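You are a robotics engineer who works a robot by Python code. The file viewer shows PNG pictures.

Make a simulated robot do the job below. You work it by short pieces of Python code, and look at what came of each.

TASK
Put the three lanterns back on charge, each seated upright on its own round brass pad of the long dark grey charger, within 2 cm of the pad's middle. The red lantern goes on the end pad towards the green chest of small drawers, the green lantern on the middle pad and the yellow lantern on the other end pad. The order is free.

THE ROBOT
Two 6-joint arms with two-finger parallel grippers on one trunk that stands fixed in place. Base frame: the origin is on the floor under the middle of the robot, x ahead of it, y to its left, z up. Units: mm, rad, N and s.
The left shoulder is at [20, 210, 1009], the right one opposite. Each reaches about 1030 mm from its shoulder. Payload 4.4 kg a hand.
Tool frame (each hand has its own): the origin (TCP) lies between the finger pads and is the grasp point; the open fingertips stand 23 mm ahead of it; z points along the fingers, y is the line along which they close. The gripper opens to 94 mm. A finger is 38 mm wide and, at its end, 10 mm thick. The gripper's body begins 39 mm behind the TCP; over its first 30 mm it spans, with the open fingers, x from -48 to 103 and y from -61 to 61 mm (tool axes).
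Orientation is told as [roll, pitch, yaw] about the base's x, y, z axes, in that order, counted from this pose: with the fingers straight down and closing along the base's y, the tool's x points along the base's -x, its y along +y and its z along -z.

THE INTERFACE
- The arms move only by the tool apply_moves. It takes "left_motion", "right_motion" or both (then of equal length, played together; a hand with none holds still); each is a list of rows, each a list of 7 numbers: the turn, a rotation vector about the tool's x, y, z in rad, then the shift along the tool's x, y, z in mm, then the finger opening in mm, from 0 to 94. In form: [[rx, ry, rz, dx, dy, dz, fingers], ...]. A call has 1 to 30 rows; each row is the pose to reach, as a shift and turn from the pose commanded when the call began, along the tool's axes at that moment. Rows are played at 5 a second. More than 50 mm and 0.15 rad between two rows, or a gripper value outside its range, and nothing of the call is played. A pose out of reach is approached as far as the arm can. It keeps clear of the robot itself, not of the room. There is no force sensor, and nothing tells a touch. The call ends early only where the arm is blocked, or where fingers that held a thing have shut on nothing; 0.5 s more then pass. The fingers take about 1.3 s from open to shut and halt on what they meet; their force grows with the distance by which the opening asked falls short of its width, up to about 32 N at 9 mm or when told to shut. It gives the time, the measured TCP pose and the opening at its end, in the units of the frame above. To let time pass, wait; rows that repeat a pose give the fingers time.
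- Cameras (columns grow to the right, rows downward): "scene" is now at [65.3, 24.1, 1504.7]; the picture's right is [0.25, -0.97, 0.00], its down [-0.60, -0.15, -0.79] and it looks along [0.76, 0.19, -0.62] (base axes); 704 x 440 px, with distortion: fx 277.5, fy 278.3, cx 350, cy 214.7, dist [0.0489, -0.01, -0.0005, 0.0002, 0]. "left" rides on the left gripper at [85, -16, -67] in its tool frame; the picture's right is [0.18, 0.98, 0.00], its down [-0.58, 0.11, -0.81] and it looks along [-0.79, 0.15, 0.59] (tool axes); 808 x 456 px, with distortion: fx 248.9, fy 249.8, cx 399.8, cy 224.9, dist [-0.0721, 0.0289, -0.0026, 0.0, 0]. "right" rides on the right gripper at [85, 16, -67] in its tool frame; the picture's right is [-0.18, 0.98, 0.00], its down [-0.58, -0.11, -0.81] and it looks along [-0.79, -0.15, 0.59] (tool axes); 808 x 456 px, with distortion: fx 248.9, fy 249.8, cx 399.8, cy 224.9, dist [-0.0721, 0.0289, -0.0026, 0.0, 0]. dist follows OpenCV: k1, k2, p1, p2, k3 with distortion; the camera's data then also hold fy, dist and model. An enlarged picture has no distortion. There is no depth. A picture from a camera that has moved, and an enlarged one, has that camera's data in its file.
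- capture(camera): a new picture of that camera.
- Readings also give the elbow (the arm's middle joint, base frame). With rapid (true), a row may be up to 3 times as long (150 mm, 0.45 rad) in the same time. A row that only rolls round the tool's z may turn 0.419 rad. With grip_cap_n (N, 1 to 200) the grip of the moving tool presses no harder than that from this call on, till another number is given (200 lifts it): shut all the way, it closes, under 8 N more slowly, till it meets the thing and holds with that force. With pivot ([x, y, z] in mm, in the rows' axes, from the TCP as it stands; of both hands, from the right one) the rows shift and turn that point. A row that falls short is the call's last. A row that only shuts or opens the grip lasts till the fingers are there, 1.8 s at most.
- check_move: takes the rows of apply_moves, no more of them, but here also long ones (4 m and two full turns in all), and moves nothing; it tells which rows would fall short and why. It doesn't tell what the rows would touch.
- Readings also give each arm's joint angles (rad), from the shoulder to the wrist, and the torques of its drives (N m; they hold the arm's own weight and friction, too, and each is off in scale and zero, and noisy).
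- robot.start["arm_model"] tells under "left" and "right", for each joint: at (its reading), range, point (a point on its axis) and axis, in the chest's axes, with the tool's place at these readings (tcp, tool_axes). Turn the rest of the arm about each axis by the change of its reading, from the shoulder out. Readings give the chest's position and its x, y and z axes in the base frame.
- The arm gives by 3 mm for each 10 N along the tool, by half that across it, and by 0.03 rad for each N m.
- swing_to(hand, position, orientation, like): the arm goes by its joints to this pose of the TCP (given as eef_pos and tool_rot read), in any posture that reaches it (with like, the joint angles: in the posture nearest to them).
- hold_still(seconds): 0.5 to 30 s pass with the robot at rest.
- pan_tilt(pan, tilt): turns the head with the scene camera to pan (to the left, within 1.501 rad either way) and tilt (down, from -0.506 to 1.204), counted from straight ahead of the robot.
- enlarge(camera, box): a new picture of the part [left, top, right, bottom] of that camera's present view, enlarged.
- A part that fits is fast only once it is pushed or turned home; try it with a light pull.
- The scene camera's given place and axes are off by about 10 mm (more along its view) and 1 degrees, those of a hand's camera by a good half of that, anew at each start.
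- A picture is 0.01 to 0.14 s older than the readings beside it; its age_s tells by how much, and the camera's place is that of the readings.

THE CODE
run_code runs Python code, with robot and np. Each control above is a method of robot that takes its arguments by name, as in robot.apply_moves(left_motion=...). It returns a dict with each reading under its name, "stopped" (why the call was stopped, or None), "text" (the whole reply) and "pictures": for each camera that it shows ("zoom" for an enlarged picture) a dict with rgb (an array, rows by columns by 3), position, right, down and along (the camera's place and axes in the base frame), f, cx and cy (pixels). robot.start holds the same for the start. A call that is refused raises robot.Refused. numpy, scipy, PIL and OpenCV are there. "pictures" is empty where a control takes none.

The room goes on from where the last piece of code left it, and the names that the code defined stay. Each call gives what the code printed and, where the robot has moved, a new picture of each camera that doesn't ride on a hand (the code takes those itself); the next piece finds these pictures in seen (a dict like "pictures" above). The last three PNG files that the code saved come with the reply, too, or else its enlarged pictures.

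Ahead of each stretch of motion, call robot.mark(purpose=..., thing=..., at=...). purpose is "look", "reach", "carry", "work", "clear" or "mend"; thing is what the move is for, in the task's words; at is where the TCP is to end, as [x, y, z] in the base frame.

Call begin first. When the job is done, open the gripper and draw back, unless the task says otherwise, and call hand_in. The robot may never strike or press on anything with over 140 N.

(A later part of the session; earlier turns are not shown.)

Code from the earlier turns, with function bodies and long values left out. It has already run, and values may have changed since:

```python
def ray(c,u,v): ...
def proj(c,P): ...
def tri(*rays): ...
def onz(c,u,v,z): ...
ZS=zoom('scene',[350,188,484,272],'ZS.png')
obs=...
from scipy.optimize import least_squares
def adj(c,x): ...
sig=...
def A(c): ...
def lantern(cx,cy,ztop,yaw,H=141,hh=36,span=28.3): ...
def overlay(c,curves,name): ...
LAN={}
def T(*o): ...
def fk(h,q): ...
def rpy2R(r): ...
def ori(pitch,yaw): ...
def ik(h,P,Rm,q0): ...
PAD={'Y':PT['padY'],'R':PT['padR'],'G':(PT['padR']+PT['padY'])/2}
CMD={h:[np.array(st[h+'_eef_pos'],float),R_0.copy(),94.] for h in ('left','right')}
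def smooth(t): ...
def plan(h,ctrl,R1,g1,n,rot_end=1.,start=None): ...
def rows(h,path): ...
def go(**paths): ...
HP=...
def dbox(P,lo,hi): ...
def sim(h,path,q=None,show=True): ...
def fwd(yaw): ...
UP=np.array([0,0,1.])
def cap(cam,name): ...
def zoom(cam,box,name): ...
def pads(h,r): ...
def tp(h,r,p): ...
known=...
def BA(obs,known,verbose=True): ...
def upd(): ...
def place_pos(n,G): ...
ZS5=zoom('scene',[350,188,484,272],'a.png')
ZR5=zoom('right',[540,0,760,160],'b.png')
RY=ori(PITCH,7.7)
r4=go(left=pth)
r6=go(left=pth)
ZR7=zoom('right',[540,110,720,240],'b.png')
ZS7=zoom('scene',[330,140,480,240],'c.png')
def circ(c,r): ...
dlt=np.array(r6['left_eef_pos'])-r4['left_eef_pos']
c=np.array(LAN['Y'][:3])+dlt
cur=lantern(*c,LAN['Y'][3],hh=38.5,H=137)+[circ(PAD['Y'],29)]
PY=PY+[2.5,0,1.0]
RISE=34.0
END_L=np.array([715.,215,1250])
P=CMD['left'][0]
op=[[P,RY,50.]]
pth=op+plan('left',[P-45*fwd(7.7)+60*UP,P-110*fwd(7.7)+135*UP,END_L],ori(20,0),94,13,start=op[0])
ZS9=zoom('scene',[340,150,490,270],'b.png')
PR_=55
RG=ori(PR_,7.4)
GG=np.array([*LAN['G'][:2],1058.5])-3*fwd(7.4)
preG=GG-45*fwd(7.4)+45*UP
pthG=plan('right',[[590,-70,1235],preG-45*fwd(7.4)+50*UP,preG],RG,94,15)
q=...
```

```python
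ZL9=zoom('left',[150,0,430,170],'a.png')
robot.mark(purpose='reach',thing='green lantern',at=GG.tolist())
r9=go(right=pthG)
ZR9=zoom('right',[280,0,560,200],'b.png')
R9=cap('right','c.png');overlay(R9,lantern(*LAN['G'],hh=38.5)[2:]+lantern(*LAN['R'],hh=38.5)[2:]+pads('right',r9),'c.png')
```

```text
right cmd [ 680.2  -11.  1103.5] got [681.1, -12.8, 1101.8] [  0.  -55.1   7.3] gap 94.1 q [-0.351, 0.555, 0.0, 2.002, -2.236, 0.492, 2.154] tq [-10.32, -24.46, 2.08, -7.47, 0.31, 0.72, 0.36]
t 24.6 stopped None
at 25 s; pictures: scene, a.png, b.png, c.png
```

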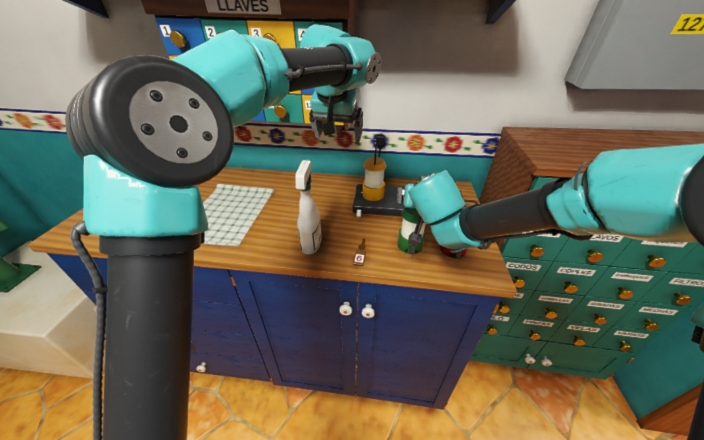

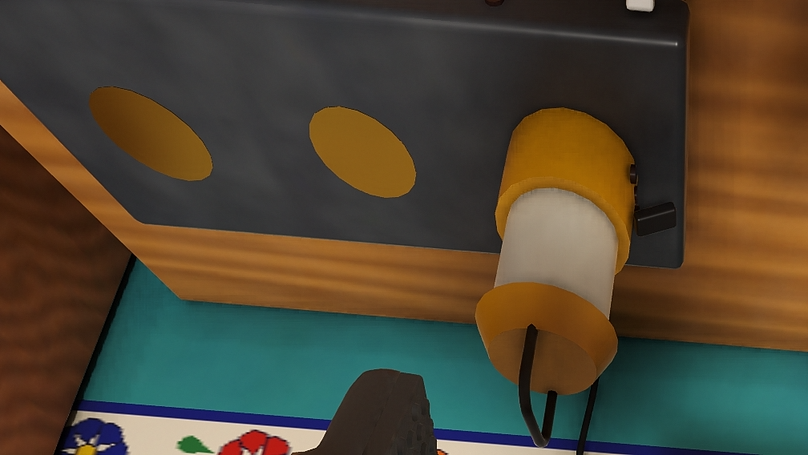

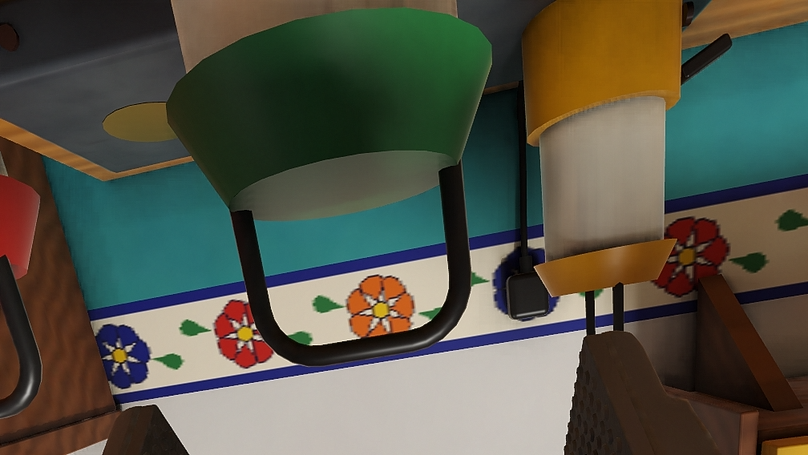

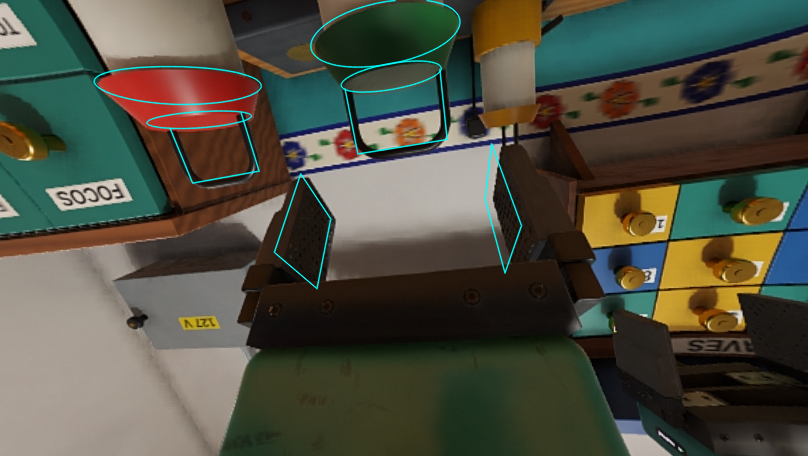

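```python
ZR10=zoom('right',[110,60,350,230],'a.png');ZR11=zoom('right',[440,110,620,280],'b.png')
obs['Gl'].append((ZR9,451,168));obs['Gr'].append((ZR9,241,212))
obs['padR'].append((ZL9,152,134));obs['padG']=[(ZL9,362,153),(ZS,309.5,47.5),(ZS9,329.5,173)]
obs['tabBR']+= [(ZL9,181,299),(ZR9,106,181)]
CAM,PT=BA(obs,known);print(CAM);LY=LAN['Y'];upd();LAN['Y']=LY
```

```text
cost 21.556306083283943
Ynear [ 664.    73.9 1029.9] [[0.3, 0.5], [-0.5, 1.0], [-0.3, -0.8], [0.8, 2.0]]
Yfar [ 719.5   80.9 1030.4] [[-0.1, 0.2], [-0.2, 0.0], [0.6, -0.7]]
Gl [ 724.3   22.9 1030.3] [[-0.6, 0.4], [-0.1, 0.4], [0.4, 0.0], [0.3, -0.3], [-1.5, -0.2]]
Gr [ 731.6  -33.  1030.4] [[0.1, -0.2], [0.9, -0.8], [0.4, 1.0], [-1.4, 0.0], [0.6, -0.1]]
Rl [ 741.9 -105.9 1030.1] [[-0.2, -0.7], [-0.2, -0.1]]
Rr [ 748.1 -161.8 1030.2] [[0.0, 0.2], [0.1, 0.2]]
padR [ 960.8 -106.3  924.1] [[0.5, 1.2], [-0.8, -0.2], [0.2, -0.4], [0.8, 0.5]]
padY [928.5 151.4 924.1] [[0.8, -0.1], [0.8, 0.2]]
wsw [831.9 185.  902.2] [[0.6, 0.2], [0.2, 1.4], [0.2, -1.1]]
chBR [1044.3 -165.2  920.3] [[0.5, 0.5], [0.1, 0.7], [0.7, -0.2]]
chBL [992.1 229.4 920.4] [[-1.4, -0.8], [-1.2, 1.8], [-0.9, -2.7]]
chFR [ 900.8 -188.9  915.7] [[-0.1, 0.5], [-0.1, -0.6]]
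keyhead [674.4 138.2 896.2] [[-0.8, -0.6], [0.1, -3.1], [-0.1, 1.7]]
tabBR [1173.2 -217.9  889.8] [[-1.3, -0.3], [0.6, 1.4], [-1.1, 0.3], [-0.7, -0.7]]
Gsw [672.4 -12.9 923. ] [[1.5, 0.3], [0.7, -0.3], [1.1, 0.3]]
Rsw [ 689.9 -141.9  922.5] [[0.8, -0.2], [0.5, -0.9], [0.8, 0.5]]
clothNR [585.9 512.8 896. ] [[-0.1, -0.2], [-0.1, -0.1]]
clothFR [906.  556.9 896.3] [[-0.3, 0.6], [-0.2, 0.3]]
padG [940.8  23.1 927.2] [[0.5, -0.6], [0.2, -0.4], [0.5, -0.5]]
known [-1.7 -3. ]
known [1.7 0.2]
known [-6.6 -1.5]
known [-2.1 -1.8]
known [7.  0.7]
known [ 3.3 -2.7]
{'S': array([ 5.6757, -1.4684, -2.2657, -0.0005, -0.0052, -0.0024]), 'L': array([ 3.4703, -1.5731, -4.925 , -0.0048, -0.0096, -0.003 ]), 'R': array([ -0.5286,  -0.0469, -13.2295,   0.0019,  -0.0037,   0.0088])}
Y [ 691.7829   77.3938 1030.1535] 7.209716228551342 55.93859861466361
G [ 727.9757   -5.0729 1030.3272] 97.48314438811371 56.4095051726977
R [ 745.0277 -133.8053 1030.1747] 96.32983318221153 56.24655771766622
at 25 s; pictures: a.png, b.png
```

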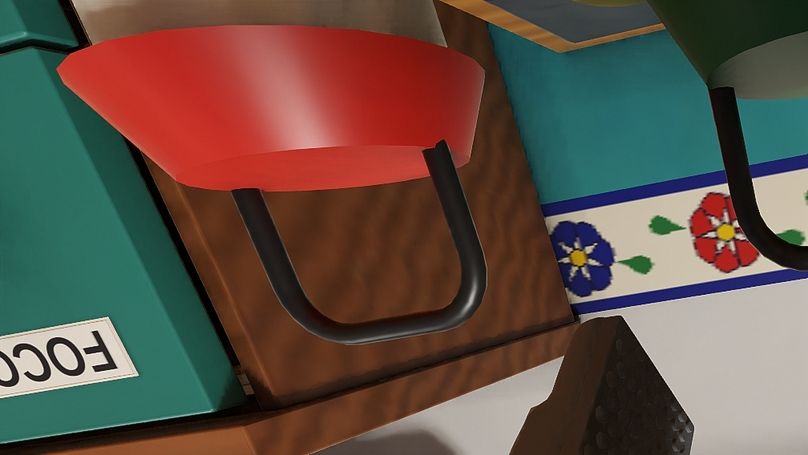

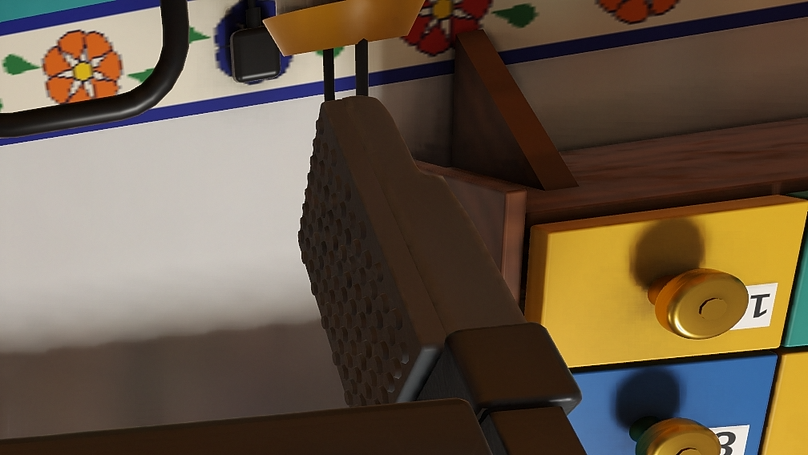

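```python
kn=[(ZR11,323,99,[18.3,47,22.3]),(ZR11,300,238,[-18.3,47,22.3]),(ZR10,620,318,[18.3,-47,22.3]),(ZR10,692,420,[-18.3,-47,22.3]),(ZR11,420,347,[18.3,47,-23])]
def f(x): return np.r_[x,np.concatenate([(proj(adj(c,x*sig['R']),tp('right',r9,p))[0]-[u,v])/4 for c,u,v,p in kn])]
o=least_squares(f,np.zeros(6));XR=o.x*sig['R'];print(XR,o.fun[6:]*4)
def handle_fit(c,pl,pr,yaw,x0):
    cc=adj(c,XR);d=28.1*fwd(yaw)
    o=least_squares(lambda x:np.r_[proj(cc,x+d)[0]-pl,proj(cc,x-d)[0]-pr],np.array(x0));return o.x,o.fun
print(handle_fit(ZR9,(451,168),(241,212),97.5,LAN['G'][:3]))
print(handle_fit(ZR10,(436,150),(246,189),96.5,LAN['R'][:3]))
print(onz(A(ZL9),362,153,924.1),onz(A(ZS),309.5,47.5,924.1),PAD)
```

```text
[-2.8827 -3.8126 -7.2105 -0.0132 -0.0042 -0.0014] [  6.769    7.5167   3.0701   9.0976  -5.6843  -2.8782  -1.5362   7.7718
  -2.7987 -13.9637]
(array([ 733.1446,   -8.2656, 1031.1574]), array([ 0.1879,  0.9399, -0.1998, -0.9996]))
(array([ 751.7628, -139.324 , 1032.1418]), array([ 0.198 ,  1.0214, -0.2076, -1.0712]))
[944.3  21.1 924.1] [945.   23.2 924.1] {'Y': array([928.5059, 151.3836, 924.1168]), 'R': array([ 960.764 , -106.2973,  924.1386]), 'G': array([944.635 ,  22.5432, 924.1277])}
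at 25 s; pictures: none, as the robot has not moved
```

```python
OFF=np.array([1.1,0.2,0])
GG=np.array([*LAN['G'][:2],1062.7])-2*fwd(7.4)+OFF
robot.mark(purpose='reach',thing='green lantern',at=GG.tolist())
r10=go(right=plan('right',[GG],RG,84,6)+[[GG,RG,0]])
R10=cap('right','a.png')
assert 55<r10['right_finger_gap']<68
robot.mark(purpose='carry',thing='green lantern',at=place_pos('G',GG).tolist())
r11=go(right=plan('right',[GG+[0,0,11]],RG,0,3))
R11=cap('right','b.png')
```

```text
right cmd [ 727.1   -5.1 1062.7] got [729.0, -5.8, 1060.3] [  0.3 -55.1   7.1] gap 61.2 q [-0.304, 0.677, 0.0, 1.881, -2.309, 0.473, 2.196] tq [-11.85, -27.95, 1.82, -7.12, 0.42, 0.59, 0.32]
t 27.1 stopped None
right cmd [ 727.1   -5.1 1073.7] got [727.5, -5.5, 1070.8] [  0.2 -55.1   7.1] gap 61.2 q [-0.314, 0.665, 0.0, 1.88, -2.269, 0.468, 2.161] tq [-12.18, -28.98, 1.97, -8.43, 0.25, 0.77, 0.45]
t 28.1 stopped None
at 28 s; pictures: scene, a.png, b.png
```

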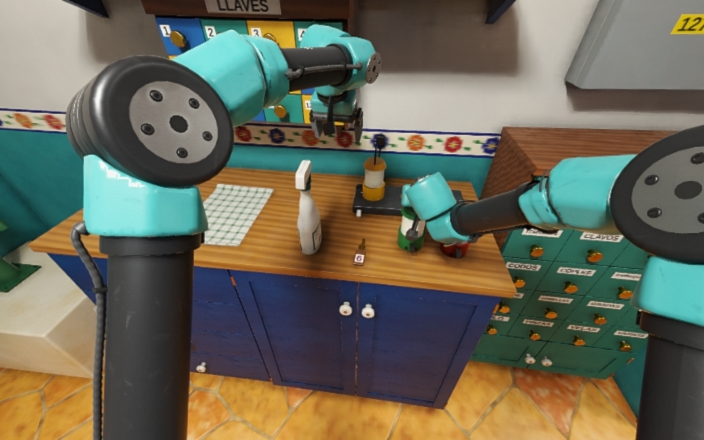

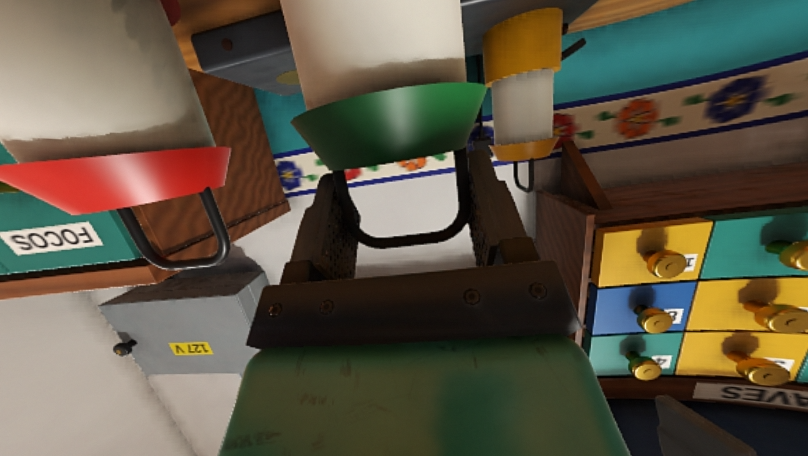

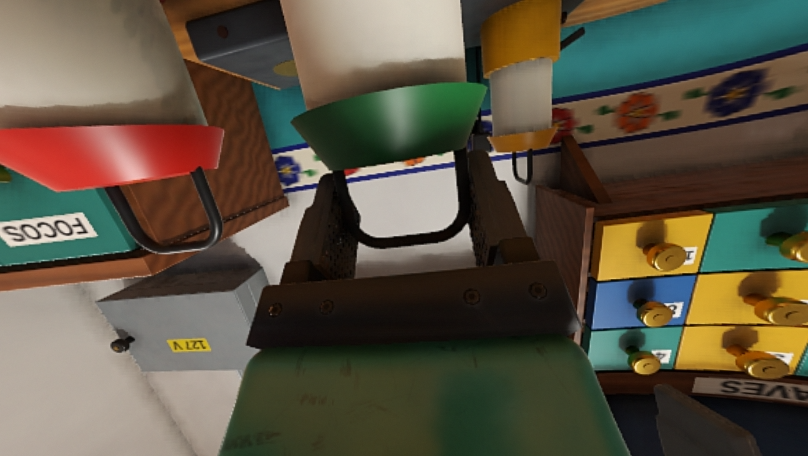

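```python
PG=place_pos('G',GG)+[2.5,0,0]
P=CMD['right'][0]
pth=plan('right',[P+[5,1,22],P+[45,6,50],PG+[-70,-9,20],PG+[-5,0,26],PG+[0,0,9]],RG,0,16)
print(np.array([p[0]-GG for p in pth]).round().tolist())
r12=go(right=pth)
R12=cap('right','a.png')
ZL12=zoom('left',[150,0,430,170],'b.png')
ZS12=zoom('scene',[340,140,490,240],'c.png')
dlt=np.array(r12['right_eef_pos'])-r10['right_eef_pos'];c=np.array(LAN['G'][:3])+dlt;print(c,dlt,PAD['G'])
cur=lantern(*PAD['G'][:2],924.1+138+dlt[2]-RISE,LAN['G'][3],hh=38.5,H=138)+lantern(*PAD['Y'][:2],924.1+138,LAN['Y'][3],hh=38.5,H=138)
overlay(ZL12,cur,'b.png');overlay(ZS12,cur,'c.png')
```

```text
[[1.0, 0.0, 14.0], [4.0, 1.0, 20.0], [13.0, 2.0, 28.0], [26.0, 3.0, 36.0], [43.0, 6.0, 42.0], [62.0, 8.0, 46.0], [83.0, 11.0, 50.0], [105.0, 13.0, 52.0], [127.0, 16.0, 54.0], [148.0, 19.0, 55.0], [168.0, 21.0, 55.0], [185.0, 24.0, 54.0], [200.0, 25.0, 52.0], [212.0, 27.0, 49.0], [218.0, 28.0, 45.0], [219.0, 28.0, 43.0]]
right cmd [ 946.3   22.5 1105.7] got [945.8, 23.8, 1103.6] [  0.2 -55.1   7.1] gap 61.2 q [-0.38, 1.162, 0.0, 0.766, -0.941, 0.51, 0.754] tq [-15.94, -42.81, 1.65, -10.58, -1.21, -0.96, 0.37]
t 31.7 stopped None
[ 944.7757   24.5271 1073.6272] [216.8  29.6  43.3] [944.635   22.5432 924.1277]
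at 32 s; pictures: scene, a.png, b.png, c.png
```

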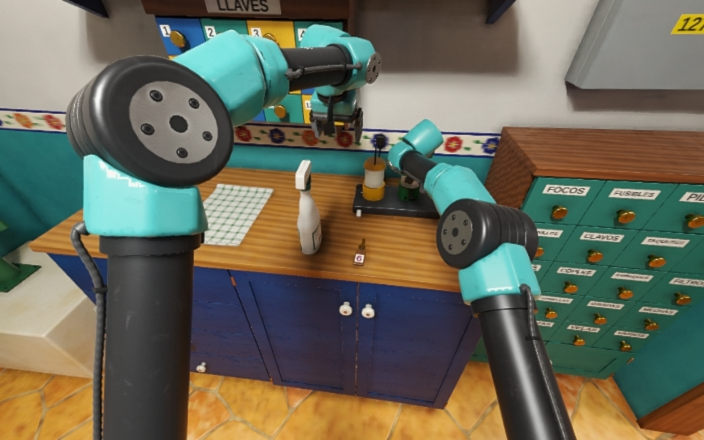

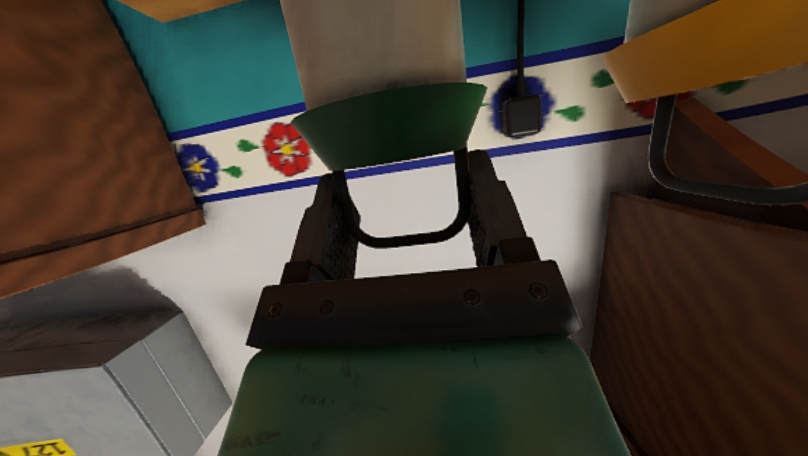

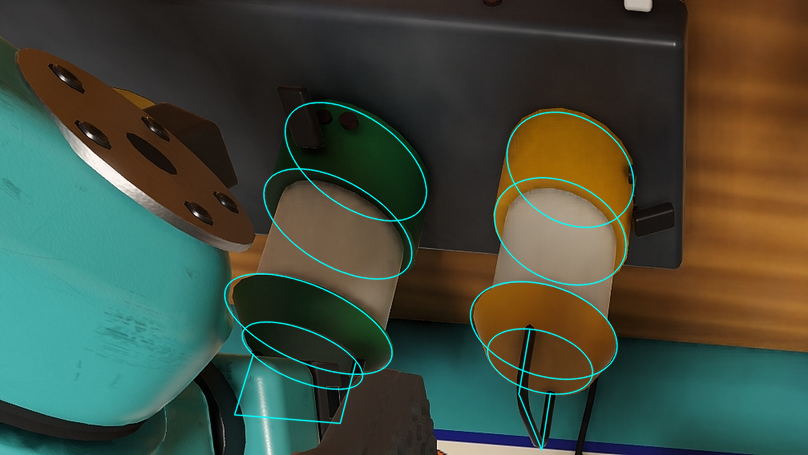

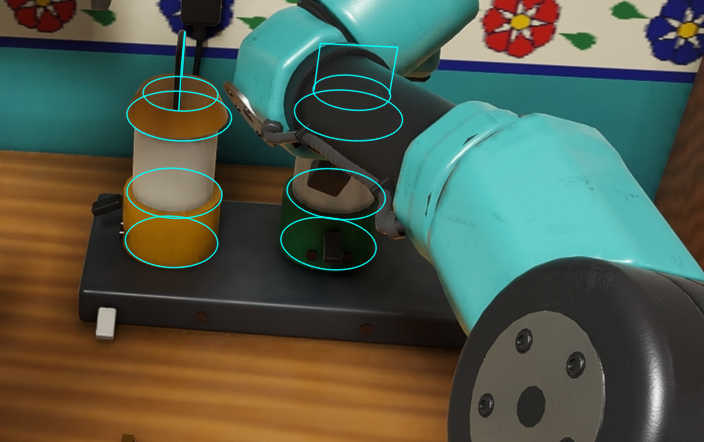

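```python
PG=PG+[0,-1,-1.0]
robot.mark(purpose='carry',thing='green lantern',at=PG.tolist())
r13=go(right=plan('right',[PG+[0,0,5],PG],RG,0,4))
R13=cap('right','a.png')
RR=ori(PR_,6.6);GR=np.array([*LAN['R'][:2],1062.7])-2*fwd(6.6)+OFF
preR=GR-30*fwd(6.6)+50*UP
op=[[PG,RG,90.]]
pthR=op+plan('right',[PG-40*fwd(7.4)+70*UP,PG-170*fwd(7.4)+70*UP,preR-30*fwd(6.6)+70*UP+[0,10,0],preR],RR,90,17,start=op[0])
sim('right',pthR)
rc=np.array(LAN['R'][:3])
print([int(dbox(p+HP@r.T,rc+[-8,-33,-10],rc+[8,33,44])) for p,r,g in pthR])
```

```text
right cmd [ 946.3   21.5 1095.7] got [946.7, 21.3, 1096.4] [  0.3 -55.1   7. ] gap 61.2 q [-0.374, 1.152, 0.0, 0.808, -0.988, 0.482, 0.806] tq [-13.84, -36.8, 1.62, -7.76, -0.19, 0.02, 0.3]
t 32.8 stopped None
[ 946.   21. 1096.] [-0.37  1.16  0.    0.8  -0.97  0.49  0.78] e0.0 dq0.02 {'bottle': 228, 'head': 220, 'chest': 199}
[ 944.   21. 1099.] [-0.37  1.15  0.    0.81 -0.98  0.49  0.79] e0.0 dq0.01 {'bottle': 228, 'head': 220, 'chest': 199}
[ 939.   20. 1107.] [-0.38  1.12  0.    0.85 -1.    0.48  0.82] e0.0 dq0.04 {'bottle': 228, 'head': 221, 'chest': 199}
[ 928.   19. 1117.] [-0.38  1.07  0.    0.92 -1.05  0.47  0.88] e0.0 dq0.07 {'bottle': 229, 'head': 222, 'chest': 199}
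[ 913.   16. 1129.] [-0.38  1.01  0.    1.03 -1.13  0.45  0.97] e0.0 dq0.11 {'bottle': 231, 'head': 222, 'chest': 198}
[ 892.   11. 1140.] [-0.38  0.94  0.    1.16 -1.24  0.43  1.09] e0.0 dq0.12 {'bottle': 231, 'head': 225, 'chest': 195}
[ 869.    3. 1148.] [-0.38  0.87  0.    1.28 -1.36  0.42  1.21] e0.0 dq0.13 {'bottle': 233, 'head': 228, 'chest': 192}
[ 843.   -8. 1155.] [-0.37  0.79  0.    1.41 -1.47  0.4   1.34] e0.0 dq0.13 {'bottle': 236, 'head': 235, 'chest': 188}
[ 817.  -22. 1160.] [-0.36  0.72  0.    1.53 -1.59  0.39  1.46] e0.0 dq0.12 {'bottle': 241, 'head': 245, 'chest': 178}
[ 791.  -37. 1162.] [-0.34  0.65  0.    1.63 -1.7   0.38  1.56] e0.0 dq0.11 {'bottle': 251, 'head': 258, 'chest': 170}
[ 767.  -55. 1163.] [-0.32  0.59  0.    1.73 -1.8   0.37  1.66] e0.0 dq0.10 {'bottle': 266, 'head': 274, 'chest': 162}
[ 746.  -74. 1161.] [-0.29  0.54  0.    1.81 -1.9   0.36  1.74] e0.0 dq0.10 {'bottle': 284, 'head': 292, 'chest': 155}
[ 728.  -94. 1157.] [-0.26  0.49  0.    1.87 -2.01  0.35  1.83] e0.0 dq0.10 {'bottle': 300, 'head': 311, 'chest': 151}
[ 716. -112. 1149.] [-0.22  0.46  0.    1.92 -2.12  0.33  1.92] e0.0 dq0.11 {'bottle': 315, 'head': 328, 'chest': 147}
[ 710. -127. 1138.] [-0.18  0.45  0.    1.95 -2.23  0.32  2.01] e0.0 dq0.11 {'bottle': 328, 'head': 342, 'chest': 143}
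[ 710. -134. 1125.] [-0.15  0.46  0.    1.96 -2.32  0.31  2.08] e0.0 dq0.09 {'bottle': 335, 'head': 349, 'chest': 139}
[ 713. -137. 1116.] [-0.13  0.47  0.    1.95 -2.37  0.31  2.12] e0.0 dq0.05 {'bottle': 337, 'head': 351, 'chest': 135}
[ 714. -137. 1113.] [-0.13  0.48  0.    1.95 -2.39  0.31  2.14] e0.0 dq0.02 {'bottle': 338, 'head': 351, 'chest': 134}
[88, 86, 82, 75, 67, 62, 54, 43, 35, 42, 62, 59, 54, 47, 41, 36, 32, 31]
at 33 s; pictures: scene, a.png
```

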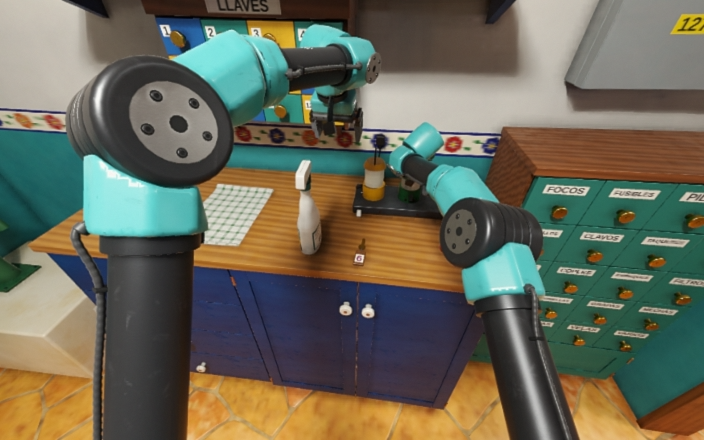

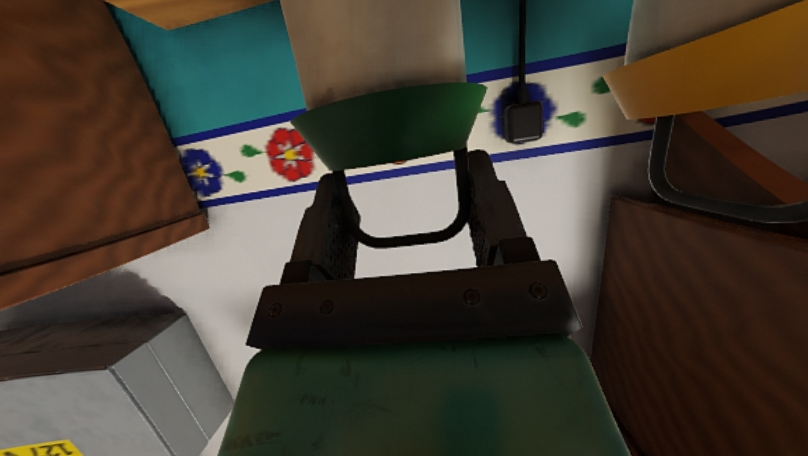

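```python
robot.mark(purpose='clear',thing='green lantern',at=PG.tolist())
go(right=pthR[:1])
robot.mark(purpose='reach',thing='red lantern',at=GR.tolist())
r14=go(right=pthR[1:])
R14=cap('right','a.png');overlay(R14,lantern(*LAN['R'],hh=38.5)[2:]+pads('right',r14),'a.png')
ZL14=zoom('left',[150,0,430,170],'b.png')
cur=lantern(*PAD['G'][:2],924.1+138,LAN['G'][3],hh=38.5,H=138)+lantern(*PAD['Y'][:2],924.1+138,LAN['Y'][3],hh=38.5,H=138)+[circ(PAD['R'],29)]
overlay(ZL14,cur,'b.png')
```

```text
right cmd [ 946.3   21.5 1095.7] got [946.8, 21.5, 1092.4] [  0.3 -55.1   7. ] gap 90.4 q [-0.372, 1.157, 0.0, 0.806, -0.99, 0.48, 0.806] tq [-15.13, -39.0, 2.27, -9.11, -0.73, -0.5, 0.37]
t 33.5 stopped None
right cmd [ 714.3 -137.3 1112.7] got [714.5, -137.4, 1110.7] [  0.1 -54.8   6.5] gap 90.4 q [-0.124, 0.48, 0.0, 1.95, -2.4, 0.311, 2.145] tq [-10.4, -24.83, 1.78, -7.67, 0.46, 0.42, 0.31]
t 37.2 stopped None
at 37 s; pictures: scene, a.png, b.png
```

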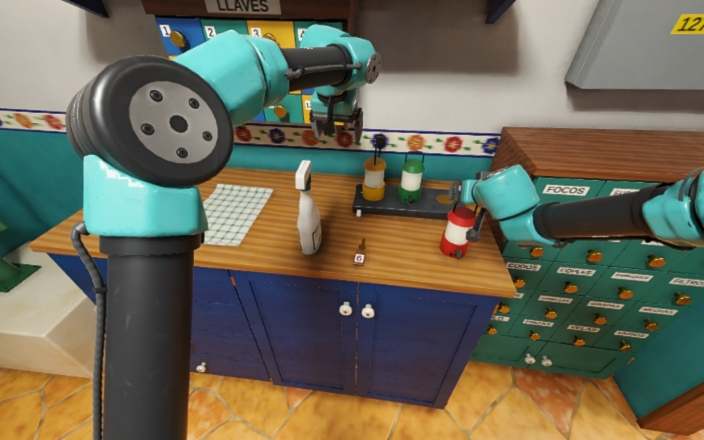

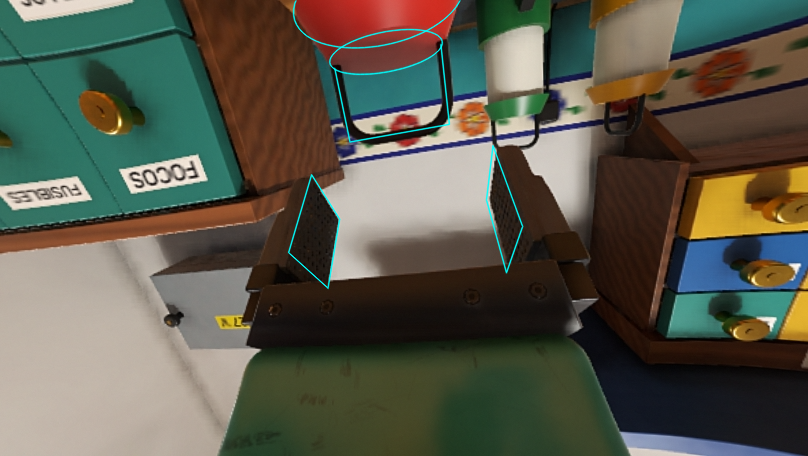

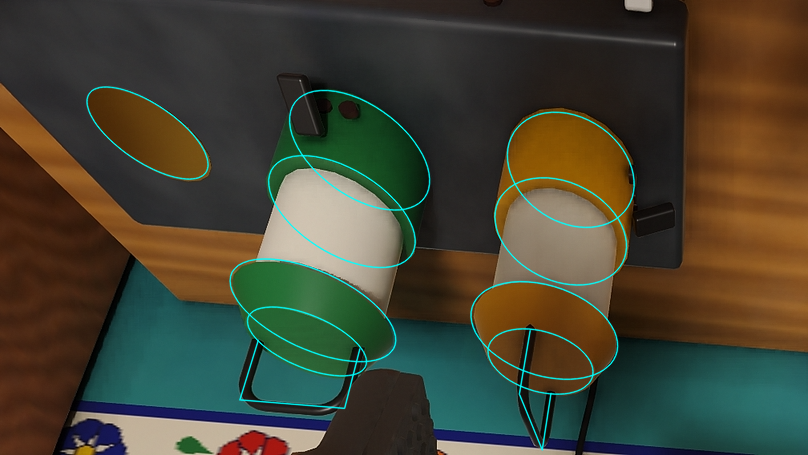

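```python
r15=go(right=plan('right',[GR],RR,84,6)+[[GR,RR,0]])
R15=cap('right','a.png')
assert 55<r15['right_finger_gap']<68
RISE=35.0
PRd=place_pos('R',GR)+[2.5,0,0]
robot.mark(purpose='carry',thing='red lantern',at=PRd.tolist())
r16=go(right=plan('right',[GR+[0,0,11]],RR,0,3))
R16=cap('right','b.png')
P=CMD['right'][0]
pth=plan('right',[P+[5,1,22],P+[45,6,50],PRd+[-70,-9,20],PRd+[-5,0,26],PRd+[0,0,9]],RR,0,16)
sim('right',pth)
```

```text
right cmd [ 744.1 -133.8 1062.7] got [745.9, -133.7, 1059.7] [  0.1 -54.8   6.6] gap 61.4 q [-0.084, 0.595, 0.0, 1.878, -2.566, 0.33, 2.288] tq [-11.11, -28.27, 1.46, -7.04, 0.66, 0.57, 0.39]
t 39.8 stopped None
right cmd [ 744.1 -133.8 1073.7] got [744.5, -132.7, 1072.7] [  0.1 -54.8   6.6] gap 61.4 q [-0.094, 0.579, 0.0, 1.876, -2.517, 0.319, 2.244] tq [-12.22, -29.93, 2.13, -8.59, 0.47, 0.89, 0.3]
t 40.8 stopped None
[ 745. -134. 1076.] [-0.1   0.57  0.    1.87 -2.5   0.32  2.23] e0.0 dq0.02 {'bottle': 333, 'head': 348, 'chest': 110}
[ 749. -133. 1083.] [-0.1   0.57  0.    1.86 -2.46  0.31  2.19] e0.0 dq0.04 {'bottle': 334, 'head': 348, 'chest': 107}
[ 757. -132. 1091.] [-0.11  0.58  0.    1.84 -2.39  0.3   2.13] e0.0 dq0.07 {'bottle': 333, 'head': 347, 'chest': 101}
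[ 770. -130. 1098.] [-0.13  0.59  0.    1.8  -2.3   0.29  2.05] e0.0 dq0.09 {'bottle': 333, 'head': 347, 'chest': 93}
[ 786. -128. 1105.] [-0.14  0.62  0.    1.74 -2.2   0.27  1.95] e0.0 dq0.10 {'bottle': 332, 'head': 347, 'chest': 84}
[ 806. -126. 1109.] [-0.15  0.65  0.    1.68 -2.08  0.27  1.83] e0.0 dq0.12 {'bottle': 332, 'head': 347, 'chest': 78}
[ 827. -123. 1113.] [-0.16  0.69  0.    1.61 -1.94  0.26  1.7 ] e0.0 dq0.14 {'bottle': 333, 'head': 346, 'chest': 75}
[ 848. -121. 1116.] [-0.18  0.73  0.    1.53 -1.78  0.26  1.54] e0.0 dq0.16 {'bottle': 335, 'head': 346, 'chest': 76}
[ 870. -118. 1117.] [-0.2   0.78  0.    1.44 -1.6   0.27  1.37] e0.0 dq0.18 {'bottle': 337, 'head': 346, 'chest': 73}
[ 891. -115. 1118.] [-0.21  0.83  0.    1.33 -1.41  0.28  1.18] e0.0 dq0.19 {'bottle': 339, 'head': 346, 'chest': 72}
[ 911. -113. 1118.] [-0.23  0.88  0.    1.22 -1.22  0.31  0.99] e0.0 dq0.19 {'bottle': 343, 'head': 346, 'chest': 71}
[ 929. -110. 1117.] [-0.24  0.94  0.    1.09 -1.05  0.35  0.81] e0.0 dq0.17 {'bottle': 344, 'head': 346, 'chest': 72}
[ 944. -108. 1116.] [-0.24  0.99  0.    0.98 -0.92  0.39  0.67] e0.0 dq0.14 {'bottle': 346, 'head': 347, 'chest': 72}
[ 955. -107. 1113.] [-0.25  1.04  0.    0.87 -0.83  0.43  0.58] e0.0 dq0.10 {'bottle': 348, 'head': 347, 'chest': 73}
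[ 961. -106. 1109.] [-0.25  1.07  0.    0.82 -0.78  0.45  0.53] e0.0 dq0.06 {'bottle': 348, 'head': 347, 'chest': 72}
[ 962. -106. 1107.] [-0.25  1.07  0.    0.81 -0.78  0.45  0.53] e0.0 dq0.01 {'bottle': 348, 'head': 347, 'chest': 72}
at 41 s; pictures: scene, a.png, b.png
```

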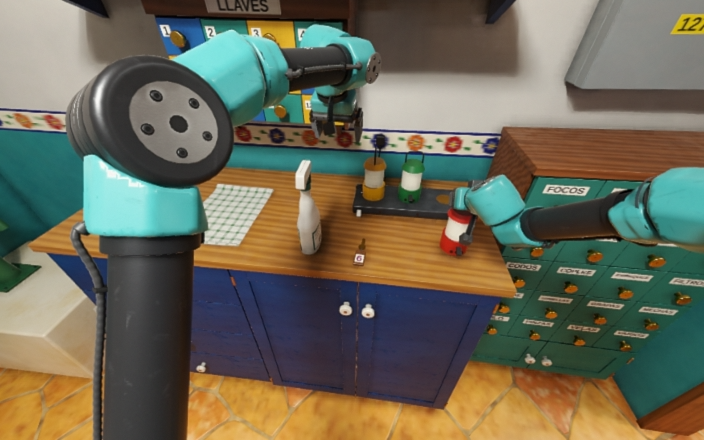

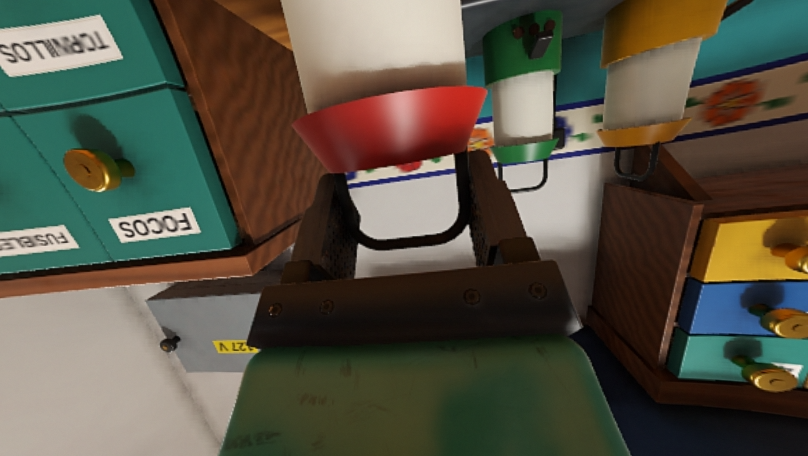

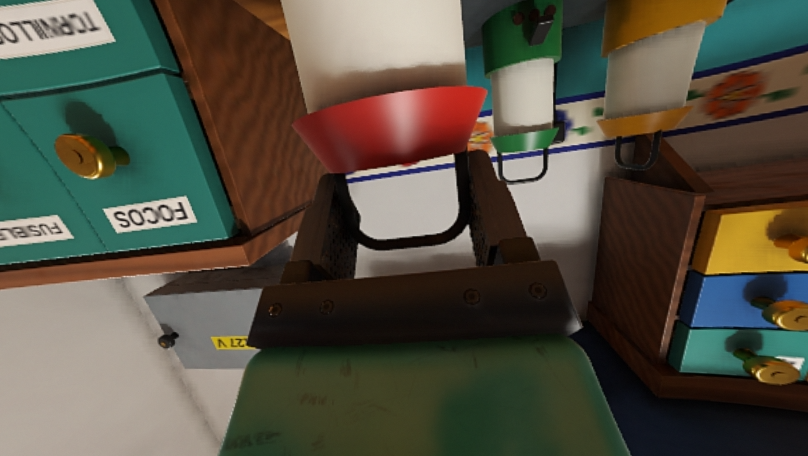

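```python
PRd=PRd+[0,0,-0.5]
a=plan('right',[P+[5,1,22],P+[45,6,50],PRd+[-70,-9,20],PRd+[-3,0,27],PRd+[0,0,9]],RR,0,18)
pth=a[:-1]+[[PRd+[0,0,z],RR,0] for z in (7.5,4,1.5,0)]
r17=go(right=pth)
R17=cap('right','a.png')
cur=sum([lantern(*PAD[n][:2],924.1+138,LAN[n][3],hh=38.5,H=138) for n in 'YGR'],[])
ZL17=zoom('left',[100,0,400,180],'b.png');overlay(ZL17,cur,'b.png')
ZS17=zoom('scene',[340,140,490,240],'c.png');overlay(ZS17,cur,'c.png')
```

```text
right cmd [ 962.4 -106.3 1097.2] got [962.4, -106.0, 1095.3] [  0.1 -54.8   6.6] gap 61.4 q [-0.241, 1.075, 0.0, 0.845, -0.82, 0.421, 0.569] tq [-16.0, -39.94, 1.9, -10.49, -1.06, -0.89, 0.37]
t 45.4 stopped None
at 45 s; pictures: scene, a.png, b.png, c.png
```

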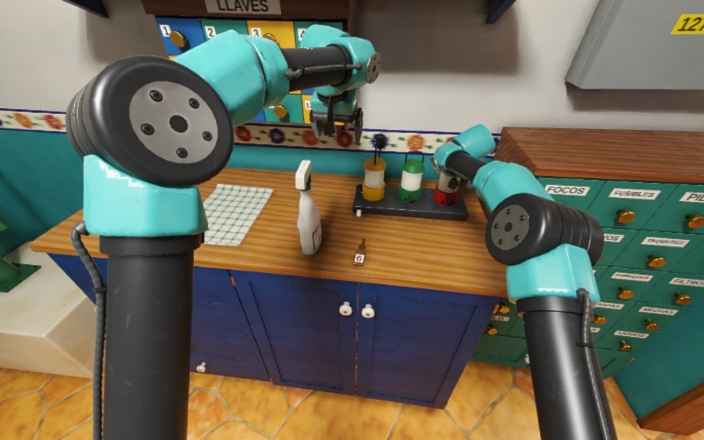

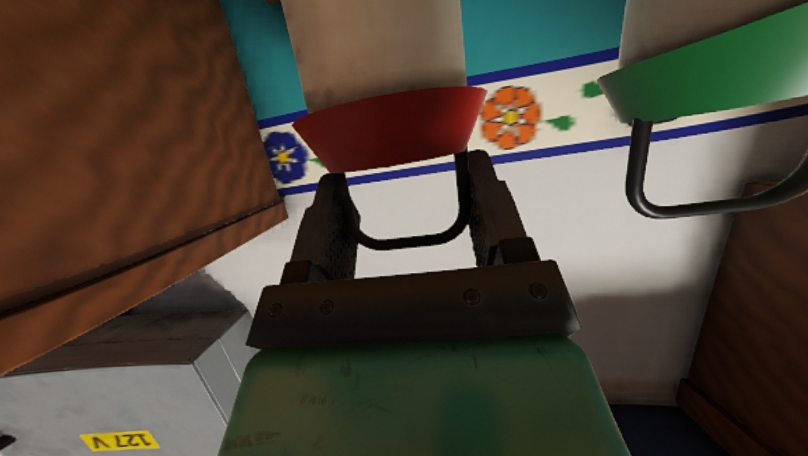

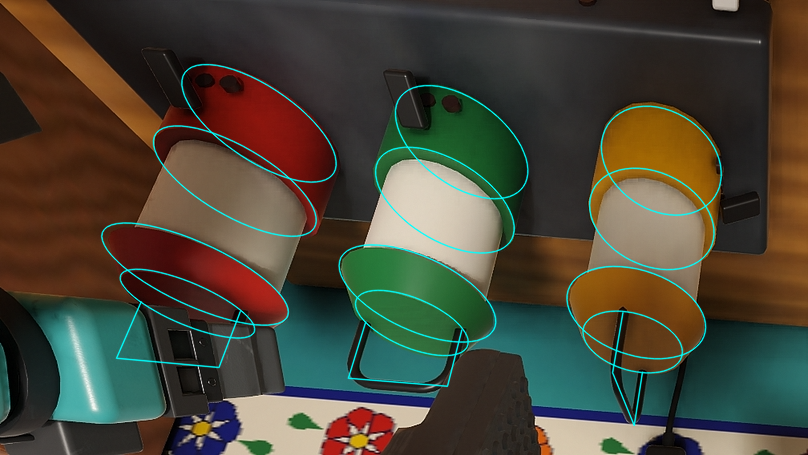

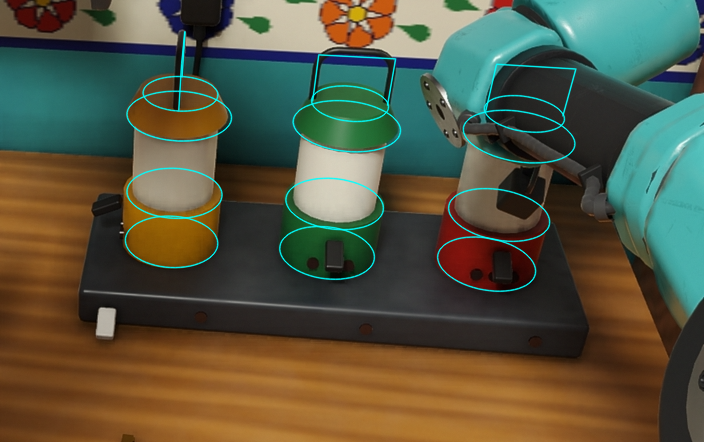

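```python
END_R=np.array([740.,-165,1230])
robot.mark(purpose='clear',thing='red lantern',at=END_R.tolist())
op=[[PRd,RR,94.]]
pth=op+plan('right',[PRd-45*fwd(6.6)+60*UP,PRd-120*fwd(6.6)+115*UP,END_R],ori(30,0),94,12,start=op[0])
r18=go(right=pth)
ZL18=zoom('left',[100,0,400,180],'a.png');overlay(ZL18,cur,'a.png')
ZS18=zoom('scene',[340,140,490,240],'b.png');overlay(ZS18,cur,'b.png')
ZS19=zoom('scene',[280,130,520,280],'c.png')
```

```text
right cmd [ 740. -165. 1230.] got [740.1, -164.7, 1226.1] [ -0.1 -30.4  -0.1] gap 94.0 q [-0.353, 0.536, 0.0, 1.379, -0.618, 0.899, 0.569] tq [-10.84, -25.64, 2.06, -9.22, -0.74, -0.24, 0.45]
t 48.9 stopped None
at 49 s; pictures: scene, a.png, b.png, c.png
```

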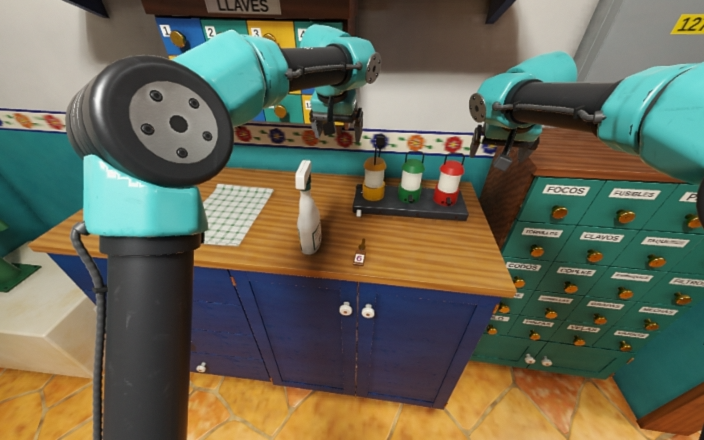

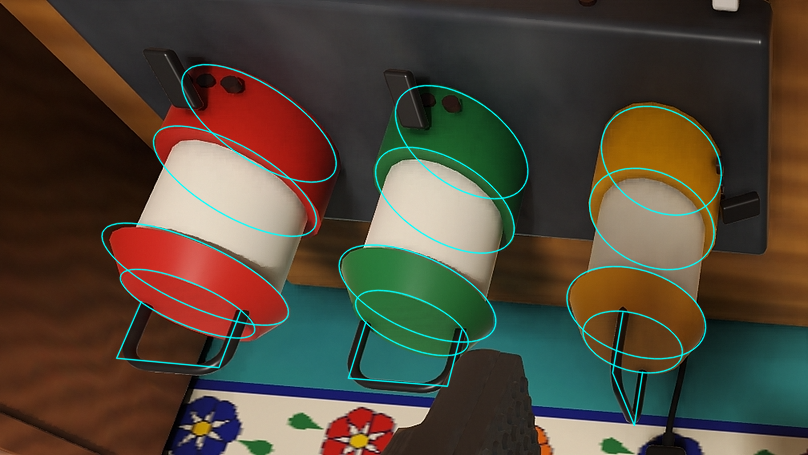

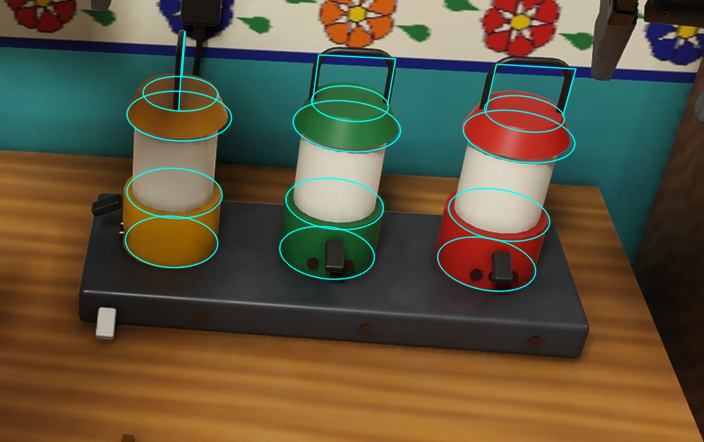

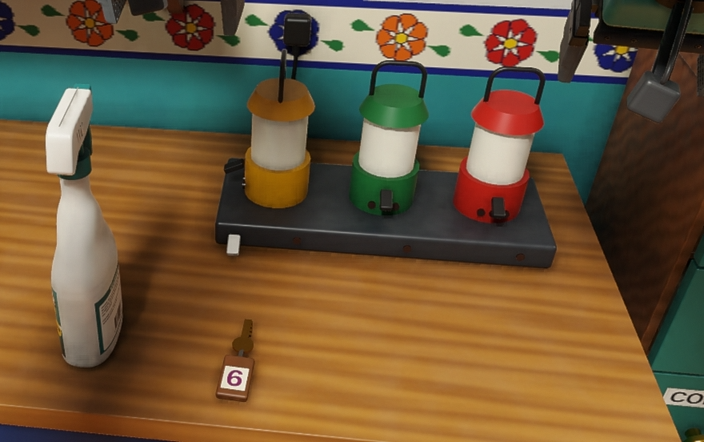

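Request:
hand_in()

```text
Handed in.
```

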